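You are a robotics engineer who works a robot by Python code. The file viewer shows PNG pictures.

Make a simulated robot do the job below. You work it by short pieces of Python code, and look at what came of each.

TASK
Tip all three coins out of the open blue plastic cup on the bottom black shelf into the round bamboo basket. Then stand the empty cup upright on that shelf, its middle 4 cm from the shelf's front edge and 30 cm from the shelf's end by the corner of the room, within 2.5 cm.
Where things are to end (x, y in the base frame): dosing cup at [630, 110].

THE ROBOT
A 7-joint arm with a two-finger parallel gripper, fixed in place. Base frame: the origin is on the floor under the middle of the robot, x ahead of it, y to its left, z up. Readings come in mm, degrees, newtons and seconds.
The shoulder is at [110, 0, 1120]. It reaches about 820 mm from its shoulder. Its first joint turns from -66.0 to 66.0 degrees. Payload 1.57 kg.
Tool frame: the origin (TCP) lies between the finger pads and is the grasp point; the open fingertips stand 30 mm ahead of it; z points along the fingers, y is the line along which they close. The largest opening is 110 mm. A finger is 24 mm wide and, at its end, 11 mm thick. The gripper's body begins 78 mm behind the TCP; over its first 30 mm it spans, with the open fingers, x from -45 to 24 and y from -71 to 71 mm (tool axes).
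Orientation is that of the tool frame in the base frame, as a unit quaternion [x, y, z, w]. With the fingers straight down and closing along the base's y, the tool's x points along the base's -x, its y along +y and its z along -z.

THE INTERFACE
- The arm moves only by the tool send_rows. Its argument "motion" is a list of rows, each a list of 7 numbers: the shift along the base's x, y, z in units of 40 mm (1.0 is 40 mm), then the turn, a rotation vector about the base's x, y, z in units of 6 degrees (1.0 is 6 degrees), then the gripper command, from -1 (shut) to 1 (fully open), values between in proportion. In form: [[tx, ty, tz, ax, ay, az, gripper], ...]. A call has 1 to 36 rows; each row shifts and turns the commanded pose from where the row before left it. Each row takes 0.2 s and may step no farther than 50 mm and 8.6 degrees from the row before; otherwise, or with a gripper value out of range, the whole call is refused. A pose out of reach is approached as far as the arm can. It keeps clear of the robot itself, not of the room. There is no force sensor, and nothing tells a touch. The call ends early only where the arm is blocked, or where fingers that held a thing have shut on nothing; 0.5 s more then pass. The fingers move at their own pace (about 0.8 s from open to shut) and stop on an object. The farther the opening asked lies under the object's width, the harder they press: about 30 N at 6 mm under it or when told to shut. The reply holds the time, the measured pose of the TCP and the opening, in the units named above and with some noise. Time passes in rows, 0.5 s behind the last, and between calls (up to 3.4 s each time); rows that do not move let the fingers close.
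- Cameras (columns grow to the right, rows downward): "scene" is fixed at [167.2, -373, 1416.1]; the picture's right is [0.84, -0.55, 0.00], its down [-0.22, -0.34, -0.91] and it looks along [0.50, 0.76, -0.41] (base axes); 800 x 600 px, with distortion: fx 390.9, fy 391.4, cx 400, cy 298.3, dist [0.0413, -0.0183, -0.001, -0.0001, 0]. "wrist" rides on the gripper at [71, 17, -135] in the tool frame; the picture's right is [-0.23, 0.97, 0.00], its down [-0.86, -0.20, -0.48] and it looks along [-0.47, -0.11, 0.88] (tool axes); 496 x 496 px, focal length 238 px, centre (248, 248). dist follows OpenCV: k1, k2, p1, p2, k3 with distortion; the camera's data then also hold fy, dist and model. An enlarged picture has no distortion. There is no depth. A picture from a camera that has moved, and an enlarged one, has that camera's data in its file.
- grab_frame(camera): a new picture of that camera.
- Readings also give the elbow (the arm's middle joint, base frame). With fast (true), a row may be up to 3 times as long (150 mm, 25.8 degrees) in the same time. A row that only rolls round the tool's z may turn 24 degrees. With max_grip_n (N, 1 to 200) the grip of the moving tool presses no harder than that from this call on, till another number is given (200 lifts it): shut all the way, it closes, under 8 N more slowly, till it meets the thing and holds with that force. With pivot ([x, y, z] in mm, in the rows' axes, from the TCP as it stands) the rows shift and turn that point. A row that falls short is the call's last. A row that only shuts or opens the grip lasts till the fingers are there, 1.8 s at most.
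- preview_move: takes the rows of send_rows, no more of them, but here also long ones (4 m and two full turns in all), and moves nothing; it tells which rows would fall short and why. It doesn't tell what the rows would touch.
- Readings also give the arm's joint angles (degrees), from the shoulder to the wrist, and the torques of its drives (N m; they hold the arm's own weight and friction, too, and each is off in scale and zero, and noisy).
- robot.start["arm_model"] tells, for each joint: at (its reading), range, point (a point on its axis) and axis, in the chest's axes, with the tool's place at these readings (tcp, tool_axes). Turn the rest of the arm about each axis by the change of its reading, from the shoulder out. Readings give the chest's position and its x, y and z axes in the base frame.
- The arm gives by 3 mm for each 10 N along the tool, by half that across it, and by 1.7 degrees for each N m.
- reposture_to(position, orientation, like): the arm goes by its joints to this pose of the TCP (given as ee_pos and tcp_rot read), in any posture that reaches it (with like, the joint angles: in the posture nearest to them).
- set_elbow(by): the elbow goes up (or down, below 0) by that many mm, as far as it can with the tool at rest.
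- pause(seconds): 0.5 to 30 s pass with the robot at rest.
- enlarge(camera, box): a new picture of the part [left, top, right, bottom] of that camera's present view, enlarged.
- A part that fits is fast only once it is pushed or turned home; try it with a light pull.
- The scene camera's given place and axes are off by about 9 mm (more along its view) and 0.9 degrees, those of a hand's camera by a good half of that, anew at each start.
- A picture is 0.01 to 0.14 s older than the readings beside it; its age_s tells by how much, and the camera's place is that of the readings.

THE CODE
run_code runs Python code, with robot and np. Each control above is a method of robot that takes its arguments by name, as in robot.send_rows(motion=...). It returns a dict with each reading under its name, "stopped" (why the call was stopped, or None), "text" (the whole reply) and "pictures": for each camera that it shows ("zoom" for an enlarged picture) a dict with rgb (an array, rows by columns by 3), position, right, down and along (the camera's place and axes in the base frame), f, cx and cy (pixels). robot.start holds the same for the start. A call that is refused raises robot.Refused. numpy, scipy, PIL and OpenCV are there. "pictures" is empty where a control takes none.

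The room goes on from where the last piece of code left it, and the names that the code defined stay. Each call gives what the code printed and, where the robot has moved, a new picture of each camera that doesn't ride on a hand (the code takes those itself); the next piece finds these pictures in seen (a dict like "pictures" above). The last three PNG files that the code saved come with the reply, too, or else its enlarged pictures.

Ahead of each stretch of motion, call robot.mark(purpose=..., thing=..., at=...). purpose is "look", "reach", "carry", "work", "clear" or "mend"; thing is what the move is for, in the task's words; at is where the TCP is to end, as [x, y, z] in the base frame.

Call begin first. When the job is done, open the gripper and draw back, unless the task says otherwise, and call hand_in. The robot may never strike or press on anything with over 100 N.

Request:
begin()

```text
The code runs in /workdir/runs/start0.
t: 0.0
ee_pos: [369.6, -217.7, 1261.8]
tcp_rot: [0.0, 1.0, 0.001, 0.0]
opening: 110.2
joint angles: [32.9, 12.1, 1.3, 71.3, -0.3, 96.6, -31.7]
joint torques: [0.3, -6.43, -0.4, -4.04, -0.51, 0.05, -0.09]
elbow: [192.4, -50.2, 1445.1]
chest position: [110.3, -0.8, 1120.9]
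chest axes: [[1.0, 0.0, 0.0], [0.0, 1.0, 0.0], [0.0, 0.0, 1.0]]
at 0 s; pictures: scene
```

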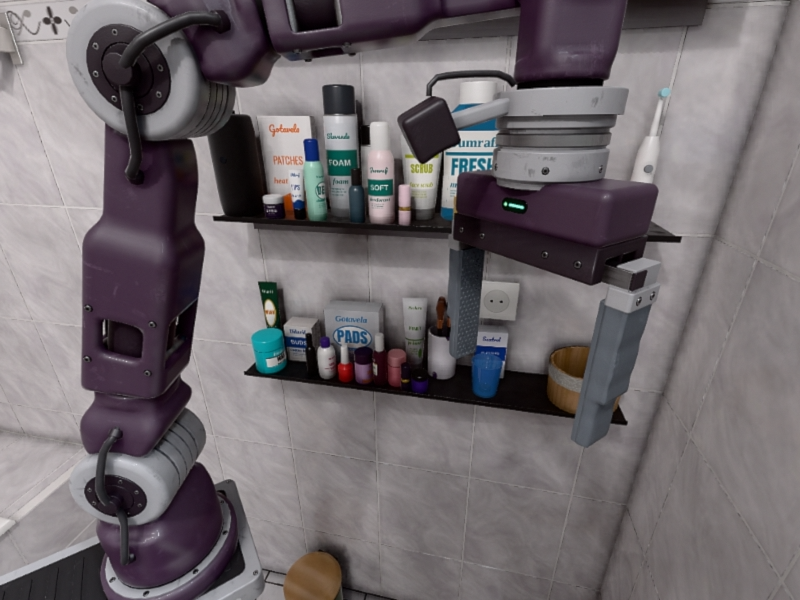

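```python
from PIL import Image
print(robot.start.keys())
print(robot.start['arm_model'])
print({k:(v if k!='rgb' else v.shape) for k,v in robot.start['pictures']['scene'].items()})
w=robot.grab_frame(camera='wrist')
print(w['text'])
pw0=w['pictures']['wrist']
print({k:(v if k!='rgb' else v.shape) for k,v in pw0.items()})
Image.fromarray(pw0['rgb']).resize((992,992),Image.LANCZOS).save('w0.png')
z=robot.enlarge(camera='scene',box=[420,280,660,460])
pz0=z['pictures']['zoom']
print({k:(v if k!='rgb' else v.shape) for k,v in pz0.items()})
Image.fromarray(pz0['rgb']).save('z0.png')
```

```text
dict_keys(['stopped', 'text', 't', 'ee_pos', 'tcp_rot', 'opening', 'joint angles', 'joint torques', 'elbow', 'chest position', 'chest axes', 'pictures', 'arm_model'])
{'at': [32.89, 12.07, 1.25, 71.31, -0.27, 96.62, -31.7], 'range': [[-64.0, 64.0], [-84.0, 118.0], [-147.0, 147.0], [2.0, 147.0], [-164.0, 164.0], [-115.0, 115.0], [-172.0, 172.0]], 'point': [[0.0, 0.0, -114.0], [0.0, 0.0, 0.0], [17.7, -11.5, 98.7], [81.5, -52.0, 323.3], [144.7, -91.2, 359.1], [260.3, -217.1, 378.2], [260.3, -217.1, 314.2]], 'axis': [[0.0, 0.0, -1.0], [0.5431, 0.8397, 0.0], [0.1755, -0.1135, 0.9779], [0.525, 0.8511, 0.0046], [0.8451, -0.5219, 0.1153], [0.5254, 0.8508, 0.0], [0.0, 0.0, -1.0]], 'slides': [False, False, False, False, False, False, False], 'tcp': [260.3, -217.1, 141.2], 'tool_axes': [[-1.0, 0.0, 0.0], [0.0, 1.0, 0.0], [0.0, 0.0, -1.0]]}
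{'position': array([ 167.2, -373. , 1416.1]), 'right': array([ 0.8353, -0.5497,  0.    ]), 'down': array([-0.2231, -0.339 , -0.9139]), 'along': array([ 0.5024,  0.7635, -0.4058]), 'f': 390.9, 'cx': 400.0, 'cy': 298.3, 'fy': 391.4, 'dist': array([ 0.0413, -0.0183, -0.001 , -0.0001,  0.    ]), 'model': 'radial', 'age_s': 0.047, 'rgb': (600, 800, 3)}
taken
{'position': array([ 298.1, -199.7, 1396.1]), 'right': array([ 2.283e-01,  9.735e-01, -6.000e-04]), 'down': array([ 0.8546, -0.2001,  0.4791]), 'along': array([ 0.4664, -0.1098, -0.8778]), 'f': 238.5, 'cx': 248.0, 'cy': 248.0, 'age_s': 0.045, 'rgb': (496, 496, 3)}
{'position': array([ 167.2, -373. , 1416.1]), 'right': array([ 0.8353, -0.5497,  0.    ]), 'down': array([-0.2231, -0.339 , -0.9139]), 'along': array([ 0.5024,  0.7635, -0.4058]), 'f': 1314.6, 'cx': -64.6, 'cy': 61.3, 'age_s': 0.047, 'rgb': (602, 800, 3)}
at 0 s; pictures: w0.png, z0.png
```

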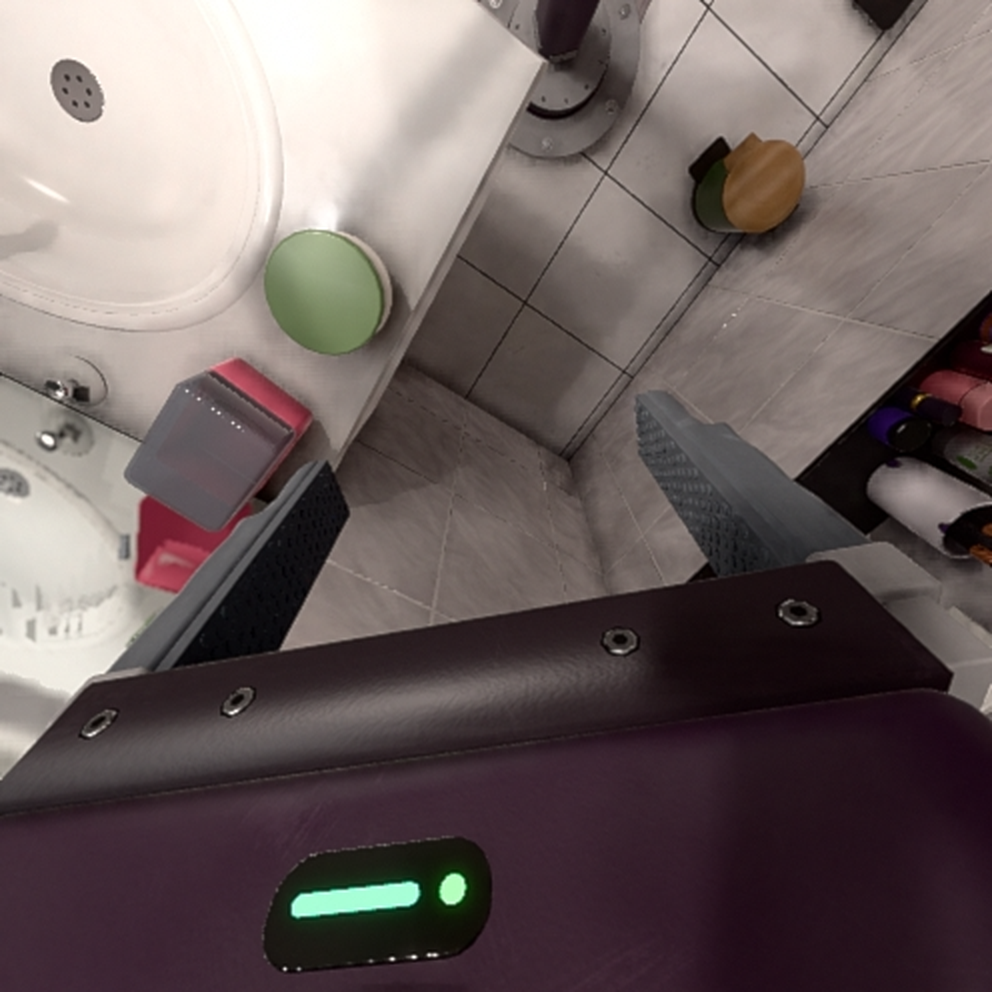

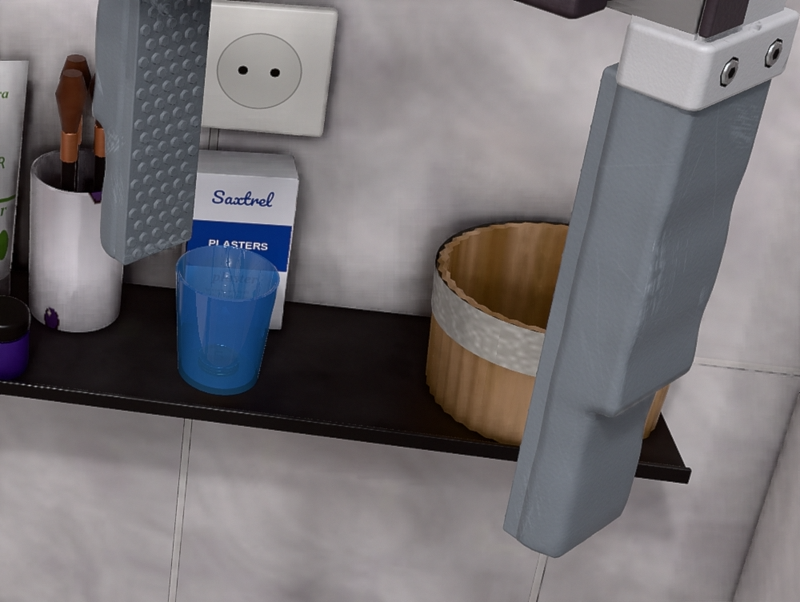

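```python
import cv2
from scipy.spatial.transform import Rotation as Rot
def ray(p,u,v):
    fy=p.get('fy',p['f'])
    if p.get('dist') is not None:
        K=np.array([[p['f'],0,p['cx']],[0,fy,p['cy']],[0,0,1]])
        x,y=cv2.undistortPoints(np.array([[[u,v]]],float),K,np.array(p['dist']))[0,0]
    else:
        x=(u-p['cx'])/p['f']; y=(v-p['cy'])/fy
    d=x*np.array(p['right'])+y*np.array(p['down'])+np.array(p['along'])
    return np.array(p['position'],float), d/np.linalg.norm(d)
def atz(p,u,v,z):
    o,d=ray(p,u,v); return o+d*(z-o[2])/d[2]
def proj(p,X):
    X=np.atleast_2d(np.array(X,float))-p['position']
    c=np.stack([X@p['right'],X@p['down'],X@p['along']],1)
    fy=p.get('fy',p['f'])
    K=np.array([[p['f'],0,p['cx']],[0,fy,p['cy']],[0,0,1]])
    dist=np.array(p['dist']) if p.get('dist') is not None else np.zeros(5)
    return cv2.projectPoints(c,np.zeros(3),np.zeros(3),K,dist)[0][:,0]
def tri(*rays):
    A=np.zeros((3,3));b=np.zeros(3)
    for o,d in rays:
        M=np.eye(3)-np.outer(d,d);A+=M;b+=M@o
    X=np.linalg.solve(A,b)
    return X,[float(np.linalg.norm(np.cross(X-o,d))) for o,d in rays]
def zoom(cam,box,name):
    p=robot.enlarge(camera=cam,box=box)['pictures']['zoom']
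    Image.fromarray(p['rgb']).save(name)
    return p
np.set_printoptions(precision=1,suppress=True)
ps0=robot.start['pictures']['scene']
pz1=zoom('scene',[340,300,480,405],'z1.png')
pwz1=zoom('wrist',[376,150,496,290],'wz1.png')
pz2=zoom('scene',[200,60,700,440],'z2.png')
```

```text
at 0 s; pictures: z1.png, wz1.png, z2.png
```

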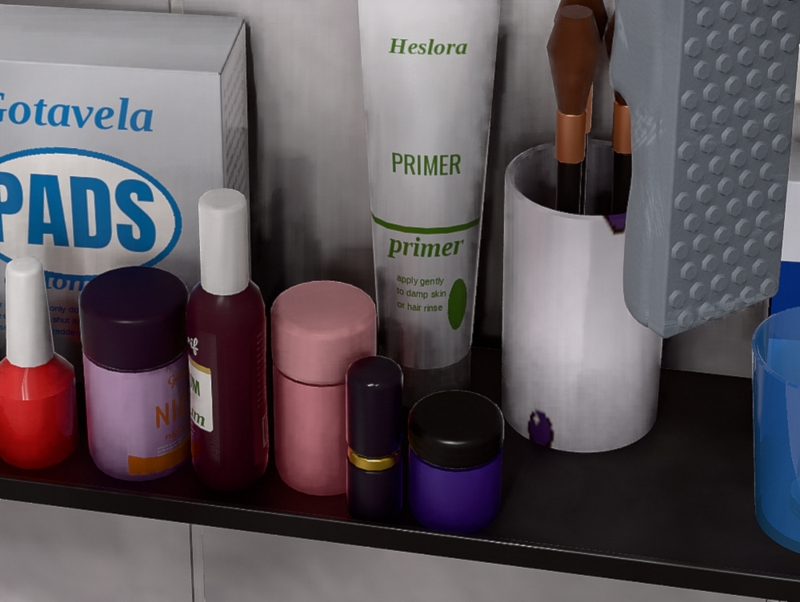

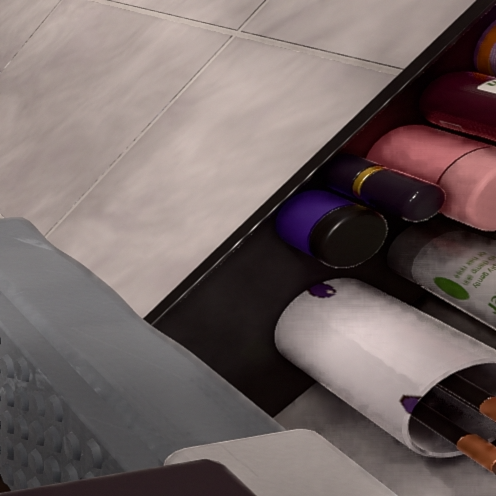

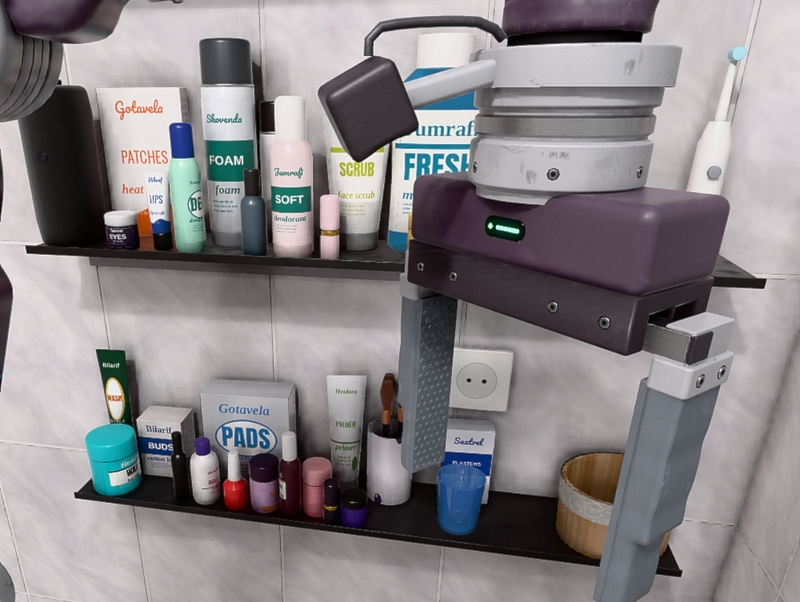

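```python
for n,a,b in [('jar top',(456,416),(350,236)),('blot',(540,428),(322,290)),('blot2',(617,224),(409,403)),('lip top',(376,366),(428,202))]:
    print(n,tri(ray(pz1,*a),ray(pwz1,*b)))
for z in [1000,1020,1040,1060]:
    a=atz(ps0,245,372,z); b=atz(pz0,689,471,z); c=atz(pz0,220,372,z)
    d=(b-a)/np.linalg.norm(b-a)
    n=np.array([-d[1],d[0],0])
    print(z,a,b,np.linalg.norm(b-a),np.degrees(np.arctan2(d[1],d[0])),'cup',c,'target',b-300*d+40*n)
    print('   wrist edge',atz(pwz1,150,321,z),atz(pwz1,480,5,z))
pz3=zoom('scene',[450,330,530,410],'z3.png')
pz4=zoom('scene',[530,330,650,440],'z4.png')
pz5=zoom('scene',[200,190,420,400],'z5.png')
```

```text
jar top (array([544.8, 136. , 978.5]), [2.5448531662880938, 2.544853166288231])
blot (array([600.3, 158. , 939.2]), [2.0798078108063844, 2.0798078108061078])
blot2 (array([ 626.2,  150.2, 1020. ]), [1.0461497576574523, 1.046149757657347])
lip top (array([525.6, 157. , 994.2]), [3.1772390702065456, 3.1772390702067437])
1000 [ 262.2  288.1 1000. ] [ 716.5 -166.5 1000. ] 642.6754957250699 -45.01669154772312 cup [ 589.1    4.7 1000. ] target [ 532.7   74.  1000. ]
   wrist edge [ 557.    26.5 1000. ] [ 428.6  156.7 1000. ]
1020 [ 257.6  256.3 1020. ] [ 690.1 -176.4 1020. ] 611.7850609389575 -45.01669154772311 cup [ 568.8  -13.5 1020. ] target [ 506.3   64.  1020. ]
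   wrist edge [ 544.    15.1 1020. ] [ 422.   138.7 1020. ]
1040 [ 253.1  224.5 1040. ] [ 663.7 -186.4 1040. ] 580.8946261528451 -45.01669154772311 cup [ 548.6  -31.6 1040. ] target [ 479.9   54.1 1040. ]
   wrist edge [ 530.9    3.6 1040. ] [ 415.4  120.7 1040. ]
1060 [ 248.5  192.7 1060. ] [ 637.3 -196.3 1060. ] 550.0041913667326 -45.01669154772311 cup [ 528.3  -49.8 1060. ] target [ 453.5   44.2 1060. ]
   wrist edge [ 517.8   -7.8 1060. ] [ 408.9  102.7 1060. ]
at 0 s; pictures: z3.png, z4.png, z5.png
```

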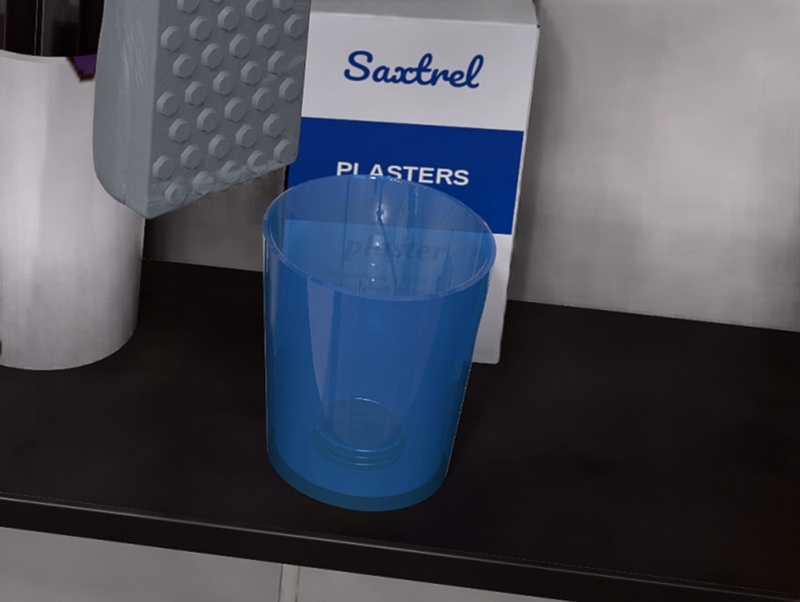

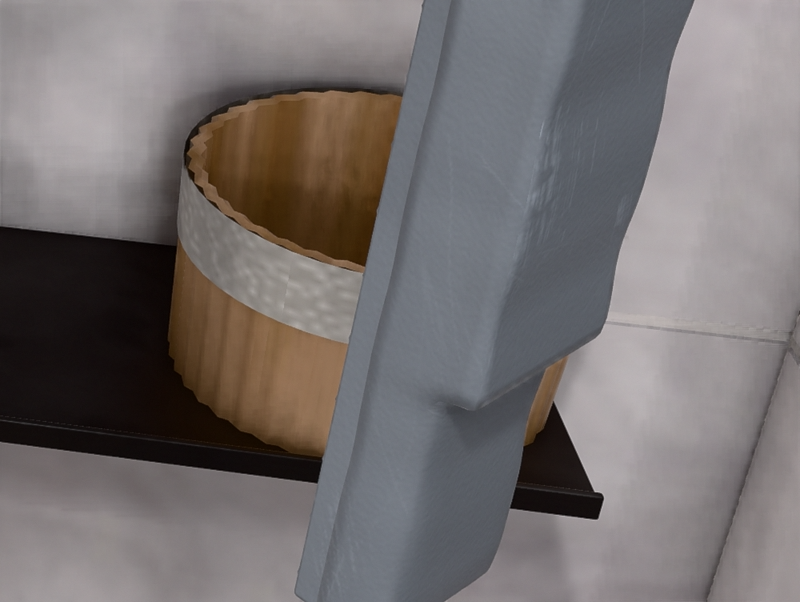

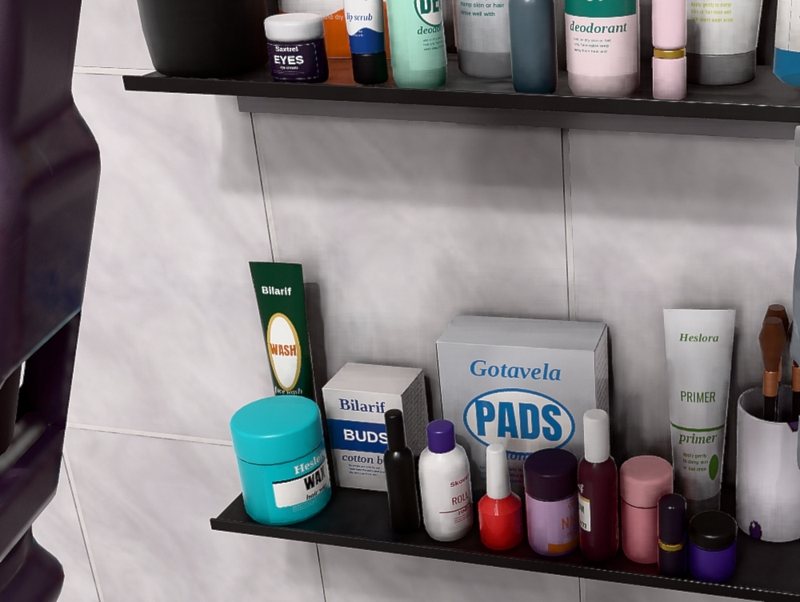

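```python
S=np.array([1,-1,0])/2**.5; N=np.array([1,1,0])/2**.5; Z=np.array([0,0,1.])
B=np.stack([S,N,Z],1)   # shelf coords -> base
def sh(X): return np.array(X)@B
def bs(x): return B@np.array(x,float)
print('target',sh([630,110,0]),'shoulder',sh([110,0,1120]),'tcp',sh(robot.start['ee_pos']),'cam',sh(ps0['position']))
for z in [910,920,930,940]:
    a=atz(pz5,211,519,z+4); b=atz(pz4,603,496,z+4); c=atz(pz3,358,456,z)
    print(z,'L',sh(a),'R',sh(b),'cup',sh(c),'back',sh(atz(pz3,650,315,z)),'box',sh(atz(pz3,499,363,z)))
    print('   wrist edge',sh(atz(pwz1,150,321,z+4)),sh(atz(pwz1,480,5,z+4)), 'back',sh(atz(pwz1,300,397,z)))
def atn(p,u,v,n):
    o,d=ray(p,u,v); return o+d*(n-o@N)/(d@N)
for n in (470,480,490):
    print('upper',sh(atn(pz5,123,76,n)),sh(atn(pz2,766,281,n)),sh(atn(pz2,766,289,n)))
```

```text
target [367.7 523.3   0. ] shoulder [  77.8   77.8 1120. ] tcp [ 415.3  107.4 1261.8] cam [ 382.  -145.5 1416.1]
910 L [-103.7  500.9  914. ] R [676.  500.9 914. ] cup [418.9 543.4 910. ] back [503.2 629.7 910. ] box [458.5 595.9 910. ]
   wrist edge [380.2 487.1 914. ] [157.6 488.6 914. ] back [366.7 621.9 910. ]
920 L [-94. 488. 924.] R [670.1 488.  924. ] cup [418.2 529.8 920. ] back [500.8 614.4 920. ] box [457.  581.2 920. ]
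   wrist edge [379.6 478.4 924. ] [161.6 479.9 924. ] back [366.4 610.5 920. ]
930 L [-84.4 475.1 934. ] R [664.3 475.2 934. ] cup [417.5 516.2 930. ] back [498.4 599.  930. ] box [455.5 566.6 930. ]
   wrist edge [379.  469.8 934. ] [165.7 471.2 934. ] back [366.1 599.2 930. ]
940 L [-74.7 462.2 944. ] R [658.4 462.3 944. ] cup [416.8 502.6 940. ] back [496.  583.7 940. ] box [454.  551.9 940. ]
   wrist edge [378.4 461.1 944. ] [169.7 462.6 944. ] back [365.8 587.8 940. ]
upper [ -82.7  470.  1265.5] [ 660.3  470.  1266.1] [ 662.2  470.  1258.8]
upper [ -90.3  480.  1263.1] [ 664.8  480.  1263.7] [ 666.8  480.  1256.3]
upper [ -97.8  490.  1260.6] [ 669.4  490.  1261.2] [ 671.3  490.  1253.7]
at 0 s; pictures: none, as the robot has not moved
```

```python
from scipy.optimize import least_squares
def circ(p,pts,z):
    P=np.array([sh(atz(p,u,v,z))[:2] for u,v in pts])
    r=least_squares(lambda q:np.linalg.norm(P-q[:2],axis=1)-q[2],[*P.mean(0),30])
    return r.x,float(np.std(r.fun).round(2))
rim=[(263,220),(280,194),(320,178),(360,174),(410,180),(460,201),(496,245),(485,274),(450,293),(400,299),(350,292),(300,271),(272,245)]
bot=[(268,460),(285,484),(320,504),(365,511),(410,505),(440,487)]
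print('cup bottom',circ(pz3,bot,925))
for z in (985,990,995,1000,1005): print(z,circ(pz3,rim,z))
brim=[(184,155),(197,125),(230,104),(280,92),(340,88),(400,94),(190,185),(215,212),(260,240),(310,260),(360,272)]
bbot=[(170,360),(190,393),(225,423),(270,445),(320,456),(530,443),(545,425)]
print('basket bottom',circ(pz4,bbot,925))
for z in (990,1000,1005,1010,1020): print(z,circ(pz4,brim,z))
print('corner',sh(atn(pz4,790,345,606)),sh(atn(pz4,707,600,606)))
print('box',sh(atz(pz3,499,363,925)),sh(atn(pz3,540,26,574)),sh(atn(pz0,187,250,574)))
print('socket',sh(atn(pz0,323,137,596)),sh(atn(pz0,338,10,596)))
print('holder',circ(pz1,[(505,415),(530,440),(580,452),(630,443),(656,420)],925))
print('jar',circ(pz1,[(410,510),(430,530),(460,534),(490,523),(500,508)],925))
```

```text
cup bottom (array([416.8, 523.1,  23.8]), 0.34)
985 (array([418.1, 538.8,  29.9]), 0.21)
990 (array([417.7, 530.8,  29.6]), 0.21)
995 (array([417.3, 522.9,  29.3]), 0.2)
1000 (array([416.9, 515. ,  28.9]), 0.2)
1005 (array([416.4, 507. ,  28.6]), 0.2)
basket bottom (array([600.5, 548.6,  65.6]), 1.71)
990 (array([604.3, 562.9,  65.2]), 2.34)
1000 (array([599.1, 546.3,  63.7]), 2.28)
1005 (array([596.5, 537.9,  62.9]), 2.26)
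1010 (array([593.9, 529.6,  62.2]), 2.23)
1020 (array([588.7, 513. ,  60.7]), 2.17)
corner [770.9 606.  912.3] [771.2 606.  788.4]
box [456.2 573.9 925. ] [ 455.7  574.  1032.8] [393.9 574.  975.4]
socket [ 468.6  596.  1051.3] [ 467.5  596.  1133.9]
holder (array([325.6, 573.9,  29.4]), 0.3)
jar (array([288.6, 503.3,  16.1]), 0.28)
at 0 s; pictures: none, as the robot has not moved
```

```python
for z in (800,850,900):
    print(z,'counter',sh(atz(pw0,545/2,65/2,z)),sh(atz(pw0,330/2,470/2,z)),'green',sh(atz(pw0,325/2,292/2,z+60)),'red',sh(atz(pw0,312/2,418/2,z)),sh(atz(pw0,290/2,435/2,z+120)))
am=robot.start['arm_model']; CH=np.array([110,0,1120.])
q0=np.array(am['at']); PT=np.array(am['point']); AX=np.array(am['axis']); RNG=np.array(am['range'])
def fk(q,full=False):
    R=np.eye(3); t=np.zeros(3); pts=[]
    for i in range(7):
        pts.append(R@PT[i]+t+CH)
        Ri=Rot.from_rotvec(AX[i]/np.linalg.norm(AX[i])*np.radians(q[i]-q0[i])).as_matrix()
        t=R@(PT[i]-Ri@PT[i])+t; R=R@Ri
    p=R@np.array(am['tcp'])+t+CH; Rt=R@np.array(am['tool_axes']).T
    return (p,Rt,np.array(pts)) if full else (p,Rt)
def ik(p,R,qi,w=0.02):
    def f(q):
        a,b=fk(q)
        return np.r_[a-p,Rot.from_matrix(b@R.T).as_rotvec()*300,w*(q-qi)]
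    r=least_squares(f,np.clip(qi,RNG[:,0]+.1,RNG[:,1]-.1),bounds=(RNG[:,0],RNG[:,1]))
    return r.x,float(np.linalg.norm(r.fun[:6]).round(2))
def ori(yaw,pitch,roll):
    # yaw: fingers from N toward +S; pitch: down; roll about tool z (cup mouth to +S)
    R0=np.stack([-Z,-S,N],1)
    return Rot.from_rotvec(-Z*np.radians(yaw)).as_matrix()@Rot.from_rotvec(-S*np.radians(pitch)).as_matrix()@Rot.from_rotvec(N*np.radians(roll)).as_matrix()@R0
print(ori(45,90,0))
for seed in ([15,60,0,100,50,-80,0],[15,60,0,100,-50,-80,0],[15,60,0,100,130,80,170],[15,60,0,100,-130,80,-170]):
    q=np.array(seed,float); print('seed',seed)
    for p,o in [((417,430,975),(10,5,0)),((417,523,965),(10,0,0)),((520,535,1060),(10,10,45)),((560,550,1050),(10,25,140))]:
        q,e=ik(bs(p),ori(*o),q); print('  ',q,e,'elbow',sh(fk(q,True)[2][3]))
def rows_from(poses,p,R):
    out=[]
    for pp,RR,g in poses:
        out.append([*((pp-p)/40),*(np.degrees(Rot.from_matrix(RR@R.T).as_rotvec())/6),g]); p,R=pp,RR
    return [[float(v) for v in r] for r in out]
P0=np.array(robot.start['ee_pos']); R0=Rot.from_quat(robot.start['tcp_rot']).as_matrix()
r=robot.preview_move(motion=rows_from([(bs((400,430,975)),ori(10,5,0),1),(bs((417,523,965)),ori(10,0,0),1),(bs((520,535,1060)),ori(10,10,45),1),(bs((560,550,1050)),ori(10,25,140),1)],P0,R0))
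print(r)
```

```text
800 counter [206.2  33.8 800. ] [714.9  24.2 800. ] green [489.4 -54.4 860. ] red [656.8 -24.8 800. ] [625.7 -18.7 920. ]
850 counter [218.4  36.8 850. ] [684.5  28.  850. ] green [476.6 -42.9 910. ] red [631.2 -16.9 850. ] [596.9  -9.4 970. ]
900 counter [230.7  39.8 900. ] [654.   31.8 900. ] green [463.7 -31.3 960. ] red [605.6  -9.  900. ] [ 568.2   -0.1 1020. ]
[[-1.  0.  0.]
 [ 0.  1. -0.]
 [-0.  0. -1.]]
seed [15, 60, 0, 100, 50, -80, 0]
   [   9.4   64.9  -10.6  129.5  -50.4 -101.3   -4.4] 0.01 elbow [ 337.6  257.5 1238.7]
   [  2.8  69.8  -1.4 114.3 -38.4 -94.   -1.5] 0.0 elbow [ 319.1  295.4 1211. ]
   [ 12.4  55.4   0.4  97.5 -54.5 -62.4  66.9] 0.02 elbow [ 323.8  235.4 1288.7]
   [ 38.2  69.1  65.7  72.6 -22.7  13.   97.8] 0.03 elbow [ 390.9  139.7 1229.6]
seed [15, 60, 0, 100, -50, -80, 0]
   [ 18.6  63.2   0.5 129.7 -53.  -92.4 -10.6] 0.0 elbow [ 357.4  217.  1247.7]
   [ 10.7  69.2   8.7 114.8 -42.2 -87.3  -8.6] 0.0 elbow [ 343.2  263.6 1214.3]
   [ 20.2  55.6  13.1  97.8 -56.8 -54.8  61.3] 0.02 elbow [ 340.5  205.9 1288.6]
   [ 38.3  69.2  65.7  72.6 -23.1  13.   98. ] 0.02 elbow [ 391.   139.5 1229.4]
seed [15, 60, 0, 100, 130, 80, 170]
   [ 47.8  71.3  28.8 110.2 109.5  58.9 172. ] 0.04 elbow [ 404.2   75.  1205.5]
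   [ 36.1  79.4  33.1  96.8 116.7  58.4 170.5] 0.0 elbow [ 406.3  144.  1159.6]
   [ 51.3  94.1  83.6  80.9 144.4  -5.8 166.9] 0.02 elbow [ 414.    67.6 1093.1]
   [  2.7 109.1 145.9   2.  164.  -26.3 172. ] 217.4 elbow [ 308.2  307.7 1030.8]
seed [15, 60, 0, 100, -130, 80, -170]
   [ -35.2  118.   -94.3  124.5 -154.2  115.   -71.7] 38.69 elbow [154.9 366.8 963.9]
   [ -38.6  117.5  -93.4  112.6 -151.8  104.9  -76.5] 0.0 elbow [137.9 372.  966. ]
   [ -17.9  108.7 -122.    91.2 -164.   101.1  -15.6] 0.01 elbow [ 245.6  354.9 1025.5]
   [  -5.4  107.6 -145.2   71.1 -164.    94.9   92.2] 0.02 elbow [ 298.5  319.9 1039.2]
{'stopped': None, 'text': 'every row is in reach', 'every row is in reach': '', 'pictures': {}}
at 0 s; pictures: scene
```

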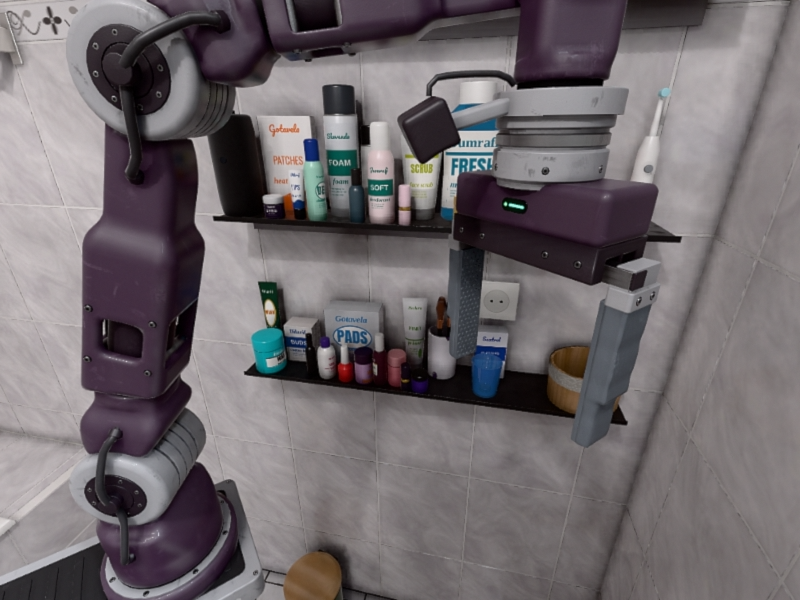

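```python
Ppre=bs((410,425,985)); Rpre=ori(5,14,0)
qpre,e=ik(Ppre,Rpre,np.array([19,55,0,128,-53,-80,0.])); print(qpre,e)
for t in np.linspace(0,1,11):
    q=q0+(qpre-q0)*t; p,R,pts=fk(q,True)
    print(round(t,1),'tcp',sh(p),'z',sh(R[:,2])*10,'wrist',sh(pts[5]),'elbow',sh(pts[3]),'cam',sh(p+R@[71,17,-135]))
from scipy.spatial.transform import Slerp
print('straight line')
sl=Slerp([0,1],Rot.from_matrix([R0,Rpre])); q=q0.copy()
for i,t in enumerate(np.linspace(0,1,41)):
    q,e=ik(P0+(Ppre-P0)*t,sl(t).as_matrix(),q)
    if i%4==0: print(round(t,1),q,e,'wrist',sh(fk(q,True)[2][5]))
```

```text
[ 18.8  55.   -1.7 130.8 -59.  -80.2  -4.4] 0.0
0.0 tcp [ 415.4  108.3 1261.2] z [  0.   0. -10.] wrist [ 415.4  108.3 1498.2] elbow [ 172.2   98.6 1443.3] cam [ 353.1   70.1 1396.2]
0.1 tcp [ 479.6  107.4 1217.6] z [ 1.5 -0.6 -9.9] wrist [ 443.9  122.7 1451.4] elbow [ 195.   106.4 1435.2] cam [ 397.    78.6 1343.8]
0.2 tcp [ 536.2  113.  1177.4] z [ 3.  -1.  -9.5] wrist [ 465.2  137.2 1402.2] elbow [ 216.7  115.1 1425.2] cam [ 436.5   86.6 1291.1]
0.3 tcp [ 582.6  130.2 1139.4] z [ 4.4 -0.9 -9. ] wrist [ 479.1  151.1 1351.6] elbow [ 237.4  124.7 1413.6] cam [ 470.5   96.9 1238.8]
0.4 tcp [ 615.1  161.7 1102. ] z [ 5.5 -0.1 -8.4] wrist [ 485.7  163.9 1300.5] elbow [ 256.7  135.  1400.3] cam [ 497.1  112.3 1186.8]
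0.5 tcp [ 629.1  206.4 1064.4] z [ 6.1  1.3 -7.8] wrist [ 485.1  175.2 1250.1] elbow [ 274.6  146.  1385.5] cam [ 513.6  134.1 1135. ]
0.6 tcp [ 620.8  259.9 1028.2] z [ 6.   3.2 -7.3] wrist [ 477.5  184.4 1201.2] elbow [ 291.   157.4 1369.1] cam [ 516.8  161.9 1084.3]
0.7 tcp [589.3 315.5 997.3] z [ 5.3  5.2 -6.7] wrist [ 463.4  191.3 1155.1] elbow [ 305.8  169.2 1351.4] cam [ 504.4  193.9 1036.5]
0.8 tcp [537.9 365.5 977. ] z [ 4.   7.2 -5.7] wrist [ 443.6  195.6 1112.6] elbow [ 318.8  181.2 1332.3] cam [475.5 226.5 995.3]
0.9 tcp [474.4 403.4 972.1] z [ 2.3  8.7 -4.3] wrist [ 418.8  197.1 1074.8] elbow [ 330.   193.3 1312.1] cam [432.4 256.  964.8]
1.0 tcp [410. 425. 985.] z [ 0.8  9.7 -2.4] wrist [ 390.   195.9 1042.3] elbow [ 339.4  205.4 1290.8] cam [380.2 278.9 948.8]
straight line
0.0 [ 33.1  12.1   1.2  71.1  -0.2  96.9 -31.9] 0.0 wrist [ 415.6  107.1 1498.8]
0.1 [ 33.    9.    2.1  81.3   5.9  85.1 -34.6] 0.0 wrist [ 402.5  109.6 1468.9]
0.2 [ 33.2   7.1   3.   90.5  12.6  73.5 -39.6] 0.0 wrist [ 391.3  111.9 1434.8]
0.3 [ 33.6   6.6   4.1  98.7  20.8  62.5 -47.6] 0.0 wrist [ 382.3  114.7 1396.6]
0.4 [ 34.7   8.    5.8 105.5  31.4  52.6 -59.3] 0.0 wrist [ 375.7  118.7 1354.5]
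0.5 [ 37.3  11.4   8.8 110.9  45.3  44.9 -75.9] 0.0 wrist [ 371.7  124.3 1308.7]
0.6 [ 41.4  17.3  13.7 114.9  62.   40.1 -97.4] 0.0 wrist [ 370.2  132.2 1259.8]
0.7 [  45.5   26.    18.8  117.4   79.5   38.9 -122.2] 0.0 wrist [ 371.4  142.9 1208.2]
0.8 [  46.6   36.8   21.2  118.2   94.1   42.  -146. ] 0.0 wrist [ 375.1  156.8 1154.4]
0.9 [  45.2   48.4   21.8  116.1  102.3   48.1 -163.4] 0.0 wrist [ 381.4  174.4 1098.9]
1.0 [  38.3   58.4   16.1  110.4  105.7   59.3 -172. ] 0.01 wrist [ 390.   195.9 1042.3]
at 0 s; pictures: none, as the robot has not moved
```

```python
n=14
def cost(x):
    Q=np.vstack([q0,x.reshape(n,7)])
    F=[fk(q) for q in Q]
    P=np.array([f[0] for f in F]); RR=Rot.from_matrix([f[1] for f in F])
    dr=np.degrees((RR[1:]*RR[:-1].inv()).as_rotvec())
    return np.r_[np.diff(P,axis=0).ravel()*0.6,dr.ravel()*1.0,(np.diff(Q,axis=0)*[1.5,1,1.5,1,1,.7,1]).ravel(),(P[-1]-Ppre)*20,np.degrees(Rot.from_matrix(F[-1][1]@Rpre.T).as_rotvec())*50]
x0=np.array([q0+(qpre-q0)*t for t in np.linspace(0,1,n+1)[1:]]).ravel()
res=least_squares(cost,x0,max_nfev=25)
Q=np.vstack([q0,res.x.reshape(n,7)])
for q in Q:
    p,R,pts=fk(q,True); print(q,'tcp',sh(p),'z',sh(R[:,2])*10,'wrist',sh(pts[5]))
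```

```text
[ 32.9  12.1   1.2  71.3  -0.3  96.6 -31.7] tcp [ 415.4  108.3 1261.2] z [  0.   0. -10.] wrist [ 415.4  108.3 1498.2]
[ 31.6   9.9   4.5  79.6  -1.1  87.  -29.5] tcp [ 419.4  132.4 1239.3] z [  0.6   0.1 -10. ] wrist [ 405.5  129.5 1475.9]
[ 30.4   8.2   7.7  87.6  -2.3  77.1 -27.2] tcp [ 423.   156.4 1217.3] z [ 1.2  0.3 -9.9] wrist [ 393.8  149.6 1452.4]
[ 29.4   7.   10.7  95.2  -3.7  66.6 -24.8] tcp [ 426.2  180.4 1195.3] z [ 1.9  0.5 -9.8] wrist [ 380.9  168.  1427.6]
[ 28.5   6.4  13.7 102.6  -5.6  55.7 -22.4] tcp [ 428.9  204.4 1173.3] z [ 2.6  0.9 -9.6] wrist [ 367.6  183.9 1401.3]
[ 27.8   6.4  16.4 109.7  -7.9  44.3 -19.8] tcp [ 431.2  228.2 1151.4] z [ 3.2  1.3 -9.4] wrist [ 355.   196.7 1373.6]
[ 27.4   7.3  18.9 116.5 -11.   32.3 -17.1] tcp [ 433.   251.9 1129.9] z [ 3.7  2.  -9.1] wrist [ 344.1  205.6 1344.6]
[ 27.5   9.1  20.9 122.7 -14.8  19.7 -14.5] tcp [ 434.   275.4 1108.8] z [ 4.1  2.8 -8.7] wrist [ 336.5  210.  1314.6]
[ 28.1  12.   22.3 128.2 -19.5   6.6 -12.1] tcp [ 434.   298.8 1088.3] z [ 4.2  3.7 -8.2] wrist [ 333.4  210.  1283.7]
[ 29.3  16.2  23.  132.6 -25.   -6.7 -10.4] tcp [ 432.7  321.7 1068.8] z [ 4.1  4.9 -7.7] wrist [ 336.   206.3 1251.8]
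[ 31.1  21.8  23.1 135.6 -31.2 -19.7  -9.6] tcp [ 430.2  344.1 1050.3] z [ 3.6  6.1 -7.1] wrist [ 343.8  200.7 1218. ]
[ 32.9  28.8  22.8 136.9 -37.7 -31.9  -9.7] tcp [ 426.6  365.8 1032.9] z [ 3.   7.2 -6.3] wrist [ 355.4  195.1 1181.1]
[ 34.7  37.1  22.4 136.5 -44.5 -43.2 -10.6] tcp [ 421.9  386.6 1016.3] z [ 2.3  8.2 -5.2] wrist [ 368.4  191.5 1139.8]
[ 36.1  46.3  22.  134.5 -51.4 -53.4 -12.1] tcp [ 416.4  406.4 1000.4] z [ 1.5  9.1 -3.9] wrist [ 380.6  191.4 1093.5]
[ 36.9  56.3  22.  130.8 -58.5 -62.4 -13.9] tcp [410. 425. 985.] z [ 0.8  9.7 -2.4] wrist [ 389.9  195.9 1042.4]
at 0 s; pictures: none, as the robot has not moved
```

```python
from scipy.interpolate import CubicSpline, PchipInterpolator
def gcmd(mm): return mm/110*2-1
def ease(t,a=0.25):
    # trapezoid speed profile
    v=1/(1-a)
    return v*t*t/(2*a) if t<a else (1-v*(1-t)**2/(2*a) if t>1-a else v*(t-a/2))
def chk(rows):
    a=np.array(rows); print(len(rows),'rows, max step',np.linalg.norm(a[:,:3],axis=1).max()*40,np.linalg.norm(a[:,3:6],axis=1).max()*6)
def show(r):
    R=Rot.from_quat(r['tcp_rot']).as_matrix()
    print('stopped',r['stopped'],'tcp',sh(r['ee_pos']),'z',sh(R[:,2])*100,'y',sh(R[:,1])*100,'open',r['opening'],'q',r['joint angles'],'elbow',sh(r['elbow']),'tq',r['joint torques'])
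cs=CubicSpline(np.linspace(0,1,len(Q)),Q)
poses=[]
M=22
e0=P0-fk(q0)[0]
for i in range(1,M+1):
    t=ease(i/M); p,R=fk(cs(t))
    poses.append((p+e0*(1-t),R,gcmd(110 if i<8 else 84)))
poses[-1]=(Ppre,Rpre,gcmd(84))
rows=rows_from(poses,P0,R0); chk(rows)
more=[(bs((417,509,962)),ori(0,10,0),0),(bs((520,520,1060)),ori(0,15,45),0),(bs((560,535,1050)),ori(5,20,145),0)]
pv=robot.preview_move(motion=rows_from(poses+more,P0,R0)); print(pv['text'])
if pv['text'].startswith('every row'):
    robot.mark(purpose='reach',thing='blue plastic cup',at=[float(v) for v in bs((417,509,962))])
    r=robot.send_rows(motion=rows); show(r)
    Pc,Rc=Ppre,Rpre
    pw1=robot.grab_frame(camera='wrist')['pictures']['wrist']
    Image.fromarray(pw1['rgb']).resize((992,992),Image.LANCZOS).save('w1.png')
```

```text
22 rows, max step 27.799491176858027 7.90399829361721
every row is in reach
stopped None tcp [410.3 426.5 986.1] z [  8.5  96.7 -24. ] y [-99.6   8.7  -0.2] open 84.2 q [57.1, 67.5, 52.2, 129.5, -48.6, -37.0, -33.3] elbow [ 394.8   32.  1234.3] tq [0.07, -8.25, 3.75, -1.48, -0.63, -1.08, -0.02]
at 5 s; pictures: scene, w1.png
```

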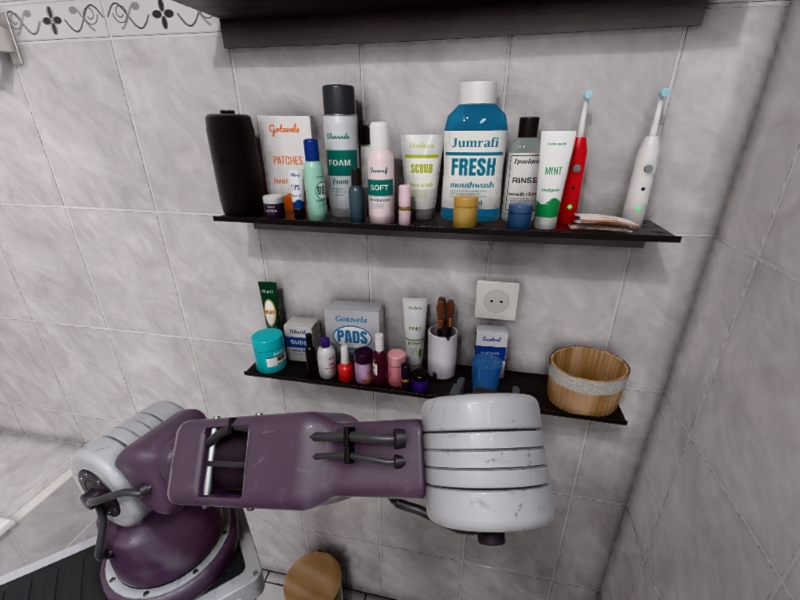

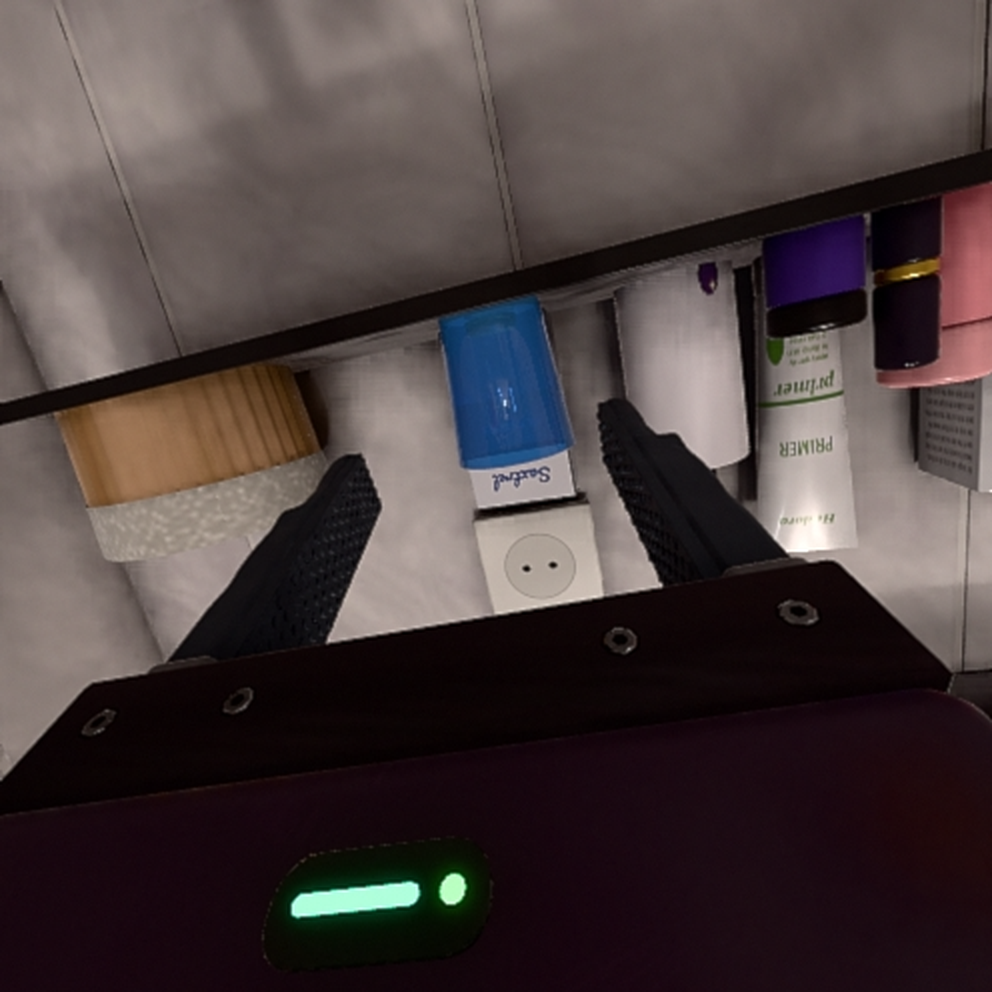

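```python
def ring(c,r,z,k=48): 
    a=np.linspace(0,2*np.pi,k); return np.array([bs((c[0]+r*np.cos(t),c[1]+r*np.sin(t),z)) for t in a])
def overlay(p,curves,name,scale=1):
    im=cv2.resize(p['rgb'].copy(),None,fx=scale,fy=scale,interpolation=cv2.INTER_CUBIC)
    for c in curves:
        for u,v in proj(p,c)*scale:
            if abs(u)<5000 and abs(v)<5000: cv2.circle(im,(int(round(u)),int(round(v))),1,(255,255,0),-1)
    Image.fromarray(im).save(name)
def fingers(r):
    R=Rot.from_quat(r['tcp_rot']).as_matrix(); p=np.array(r['ee_pos']); o=r['opening']/2
    return np.array([p+R@np.array([x,sg*y,z]) for sg in(-1,1) for x in(-12,12) for y in(o,o+11) for z in (30,20,10,0)])
r1=r
edge=np.array([bs((s,482,929)) for s in np.arange(250,668,5)])
cur=[ring((417,523),24,925),ring((417,523),29.3,995),ring((599,545),62,1000),edge,fingers(r1)]
pwz2=zoom('wrist',[160,110,380,330],'t.png'); overlay(pwz2,cur,'wz2.png',2)
pz6=zoom('scene',[530,330,650,440],'t.png'); overlay(pz6,cur,'z6.png')
pz7=zoom('scene',[410,270,560,410],'t.png'); overlay(pz7,cur,'z7.png')
import os; os.remove('t.png')
```

```text
at 5 s; pictures: wz2.png, z6.png, z7.png
```

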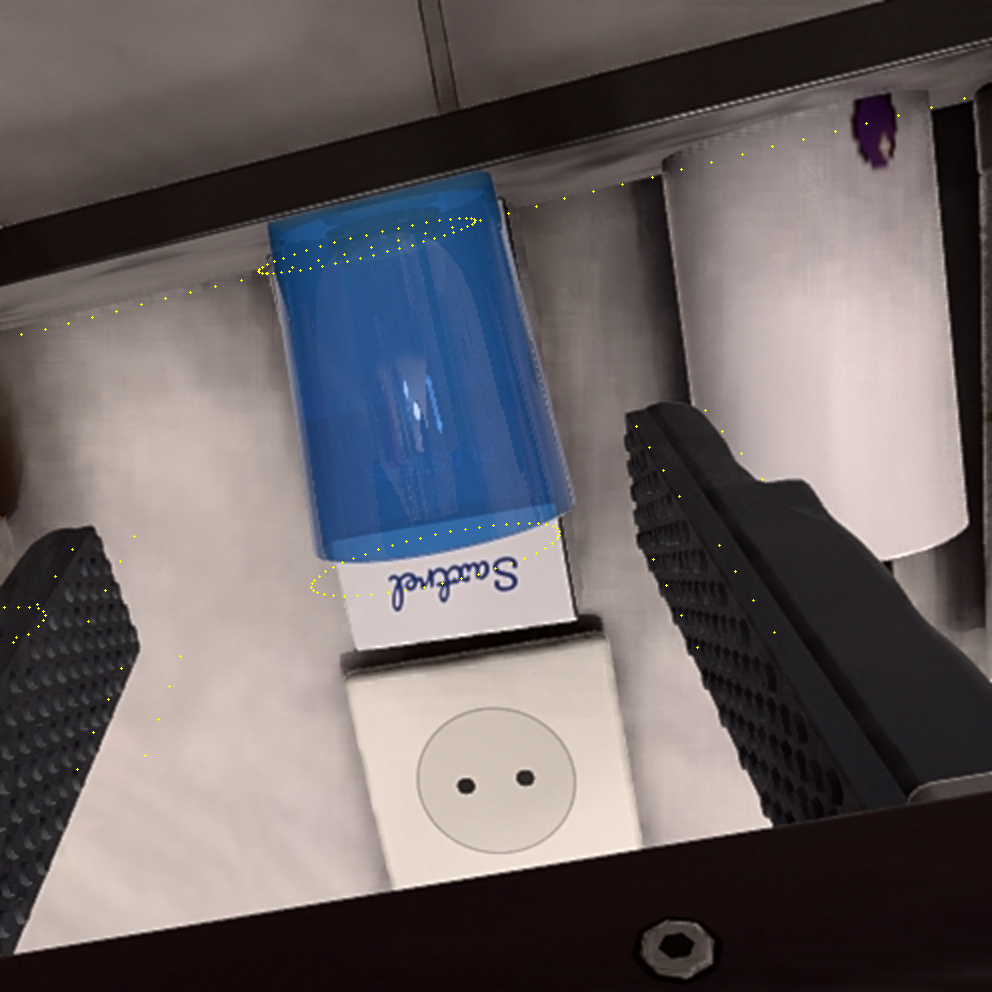

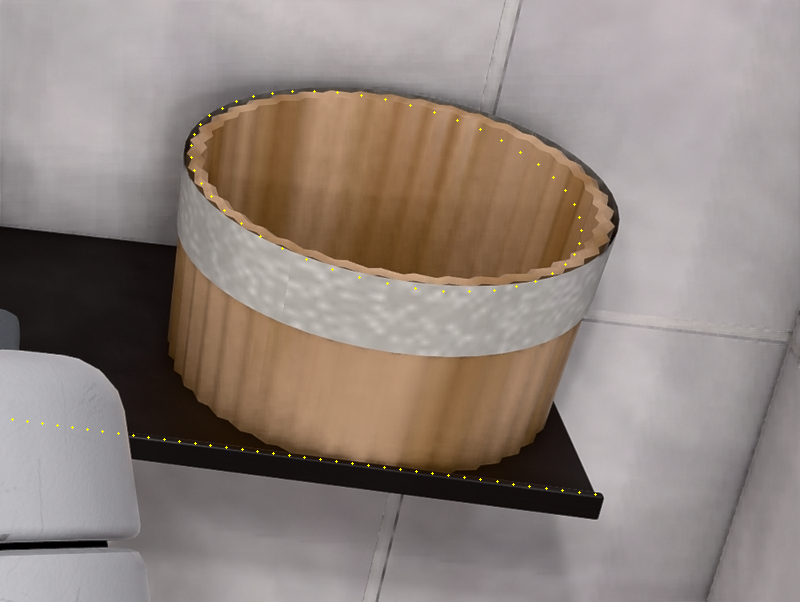

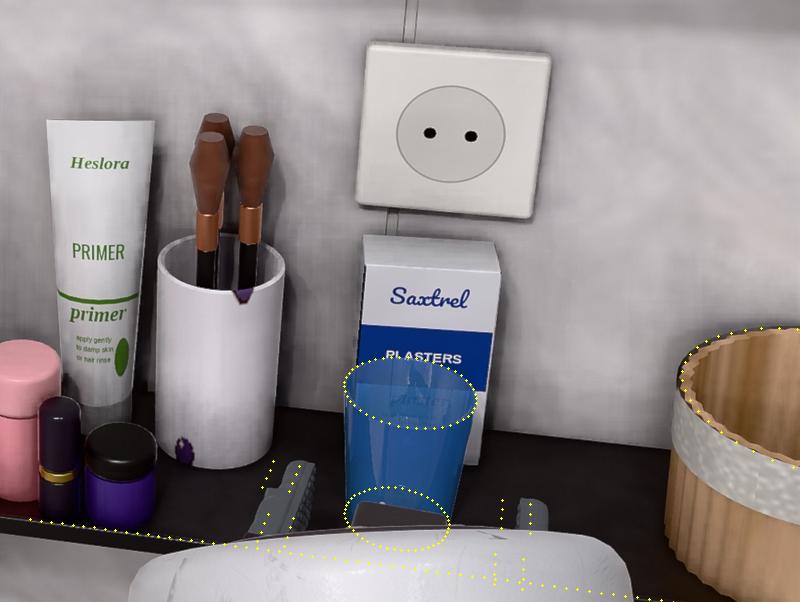

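```python
pwz3=zoom('wrist',[340,80,496,290],'wz3.png')
Image.fromarray(pwz3['rgb']).resize((pwz3['rgb'].shape[1]*2,pwz3['rgb'].shape[0]*2),Image.LANCZOS).save('wz3.png')
pz8=zoom('scene',[440,360,540,410],'z8.png')
pz9=zoom('scene',[270,380,570,600],'z9.png')
```

```text
at 5 s; pictures: wz3.png, z8.png, z9.png
```

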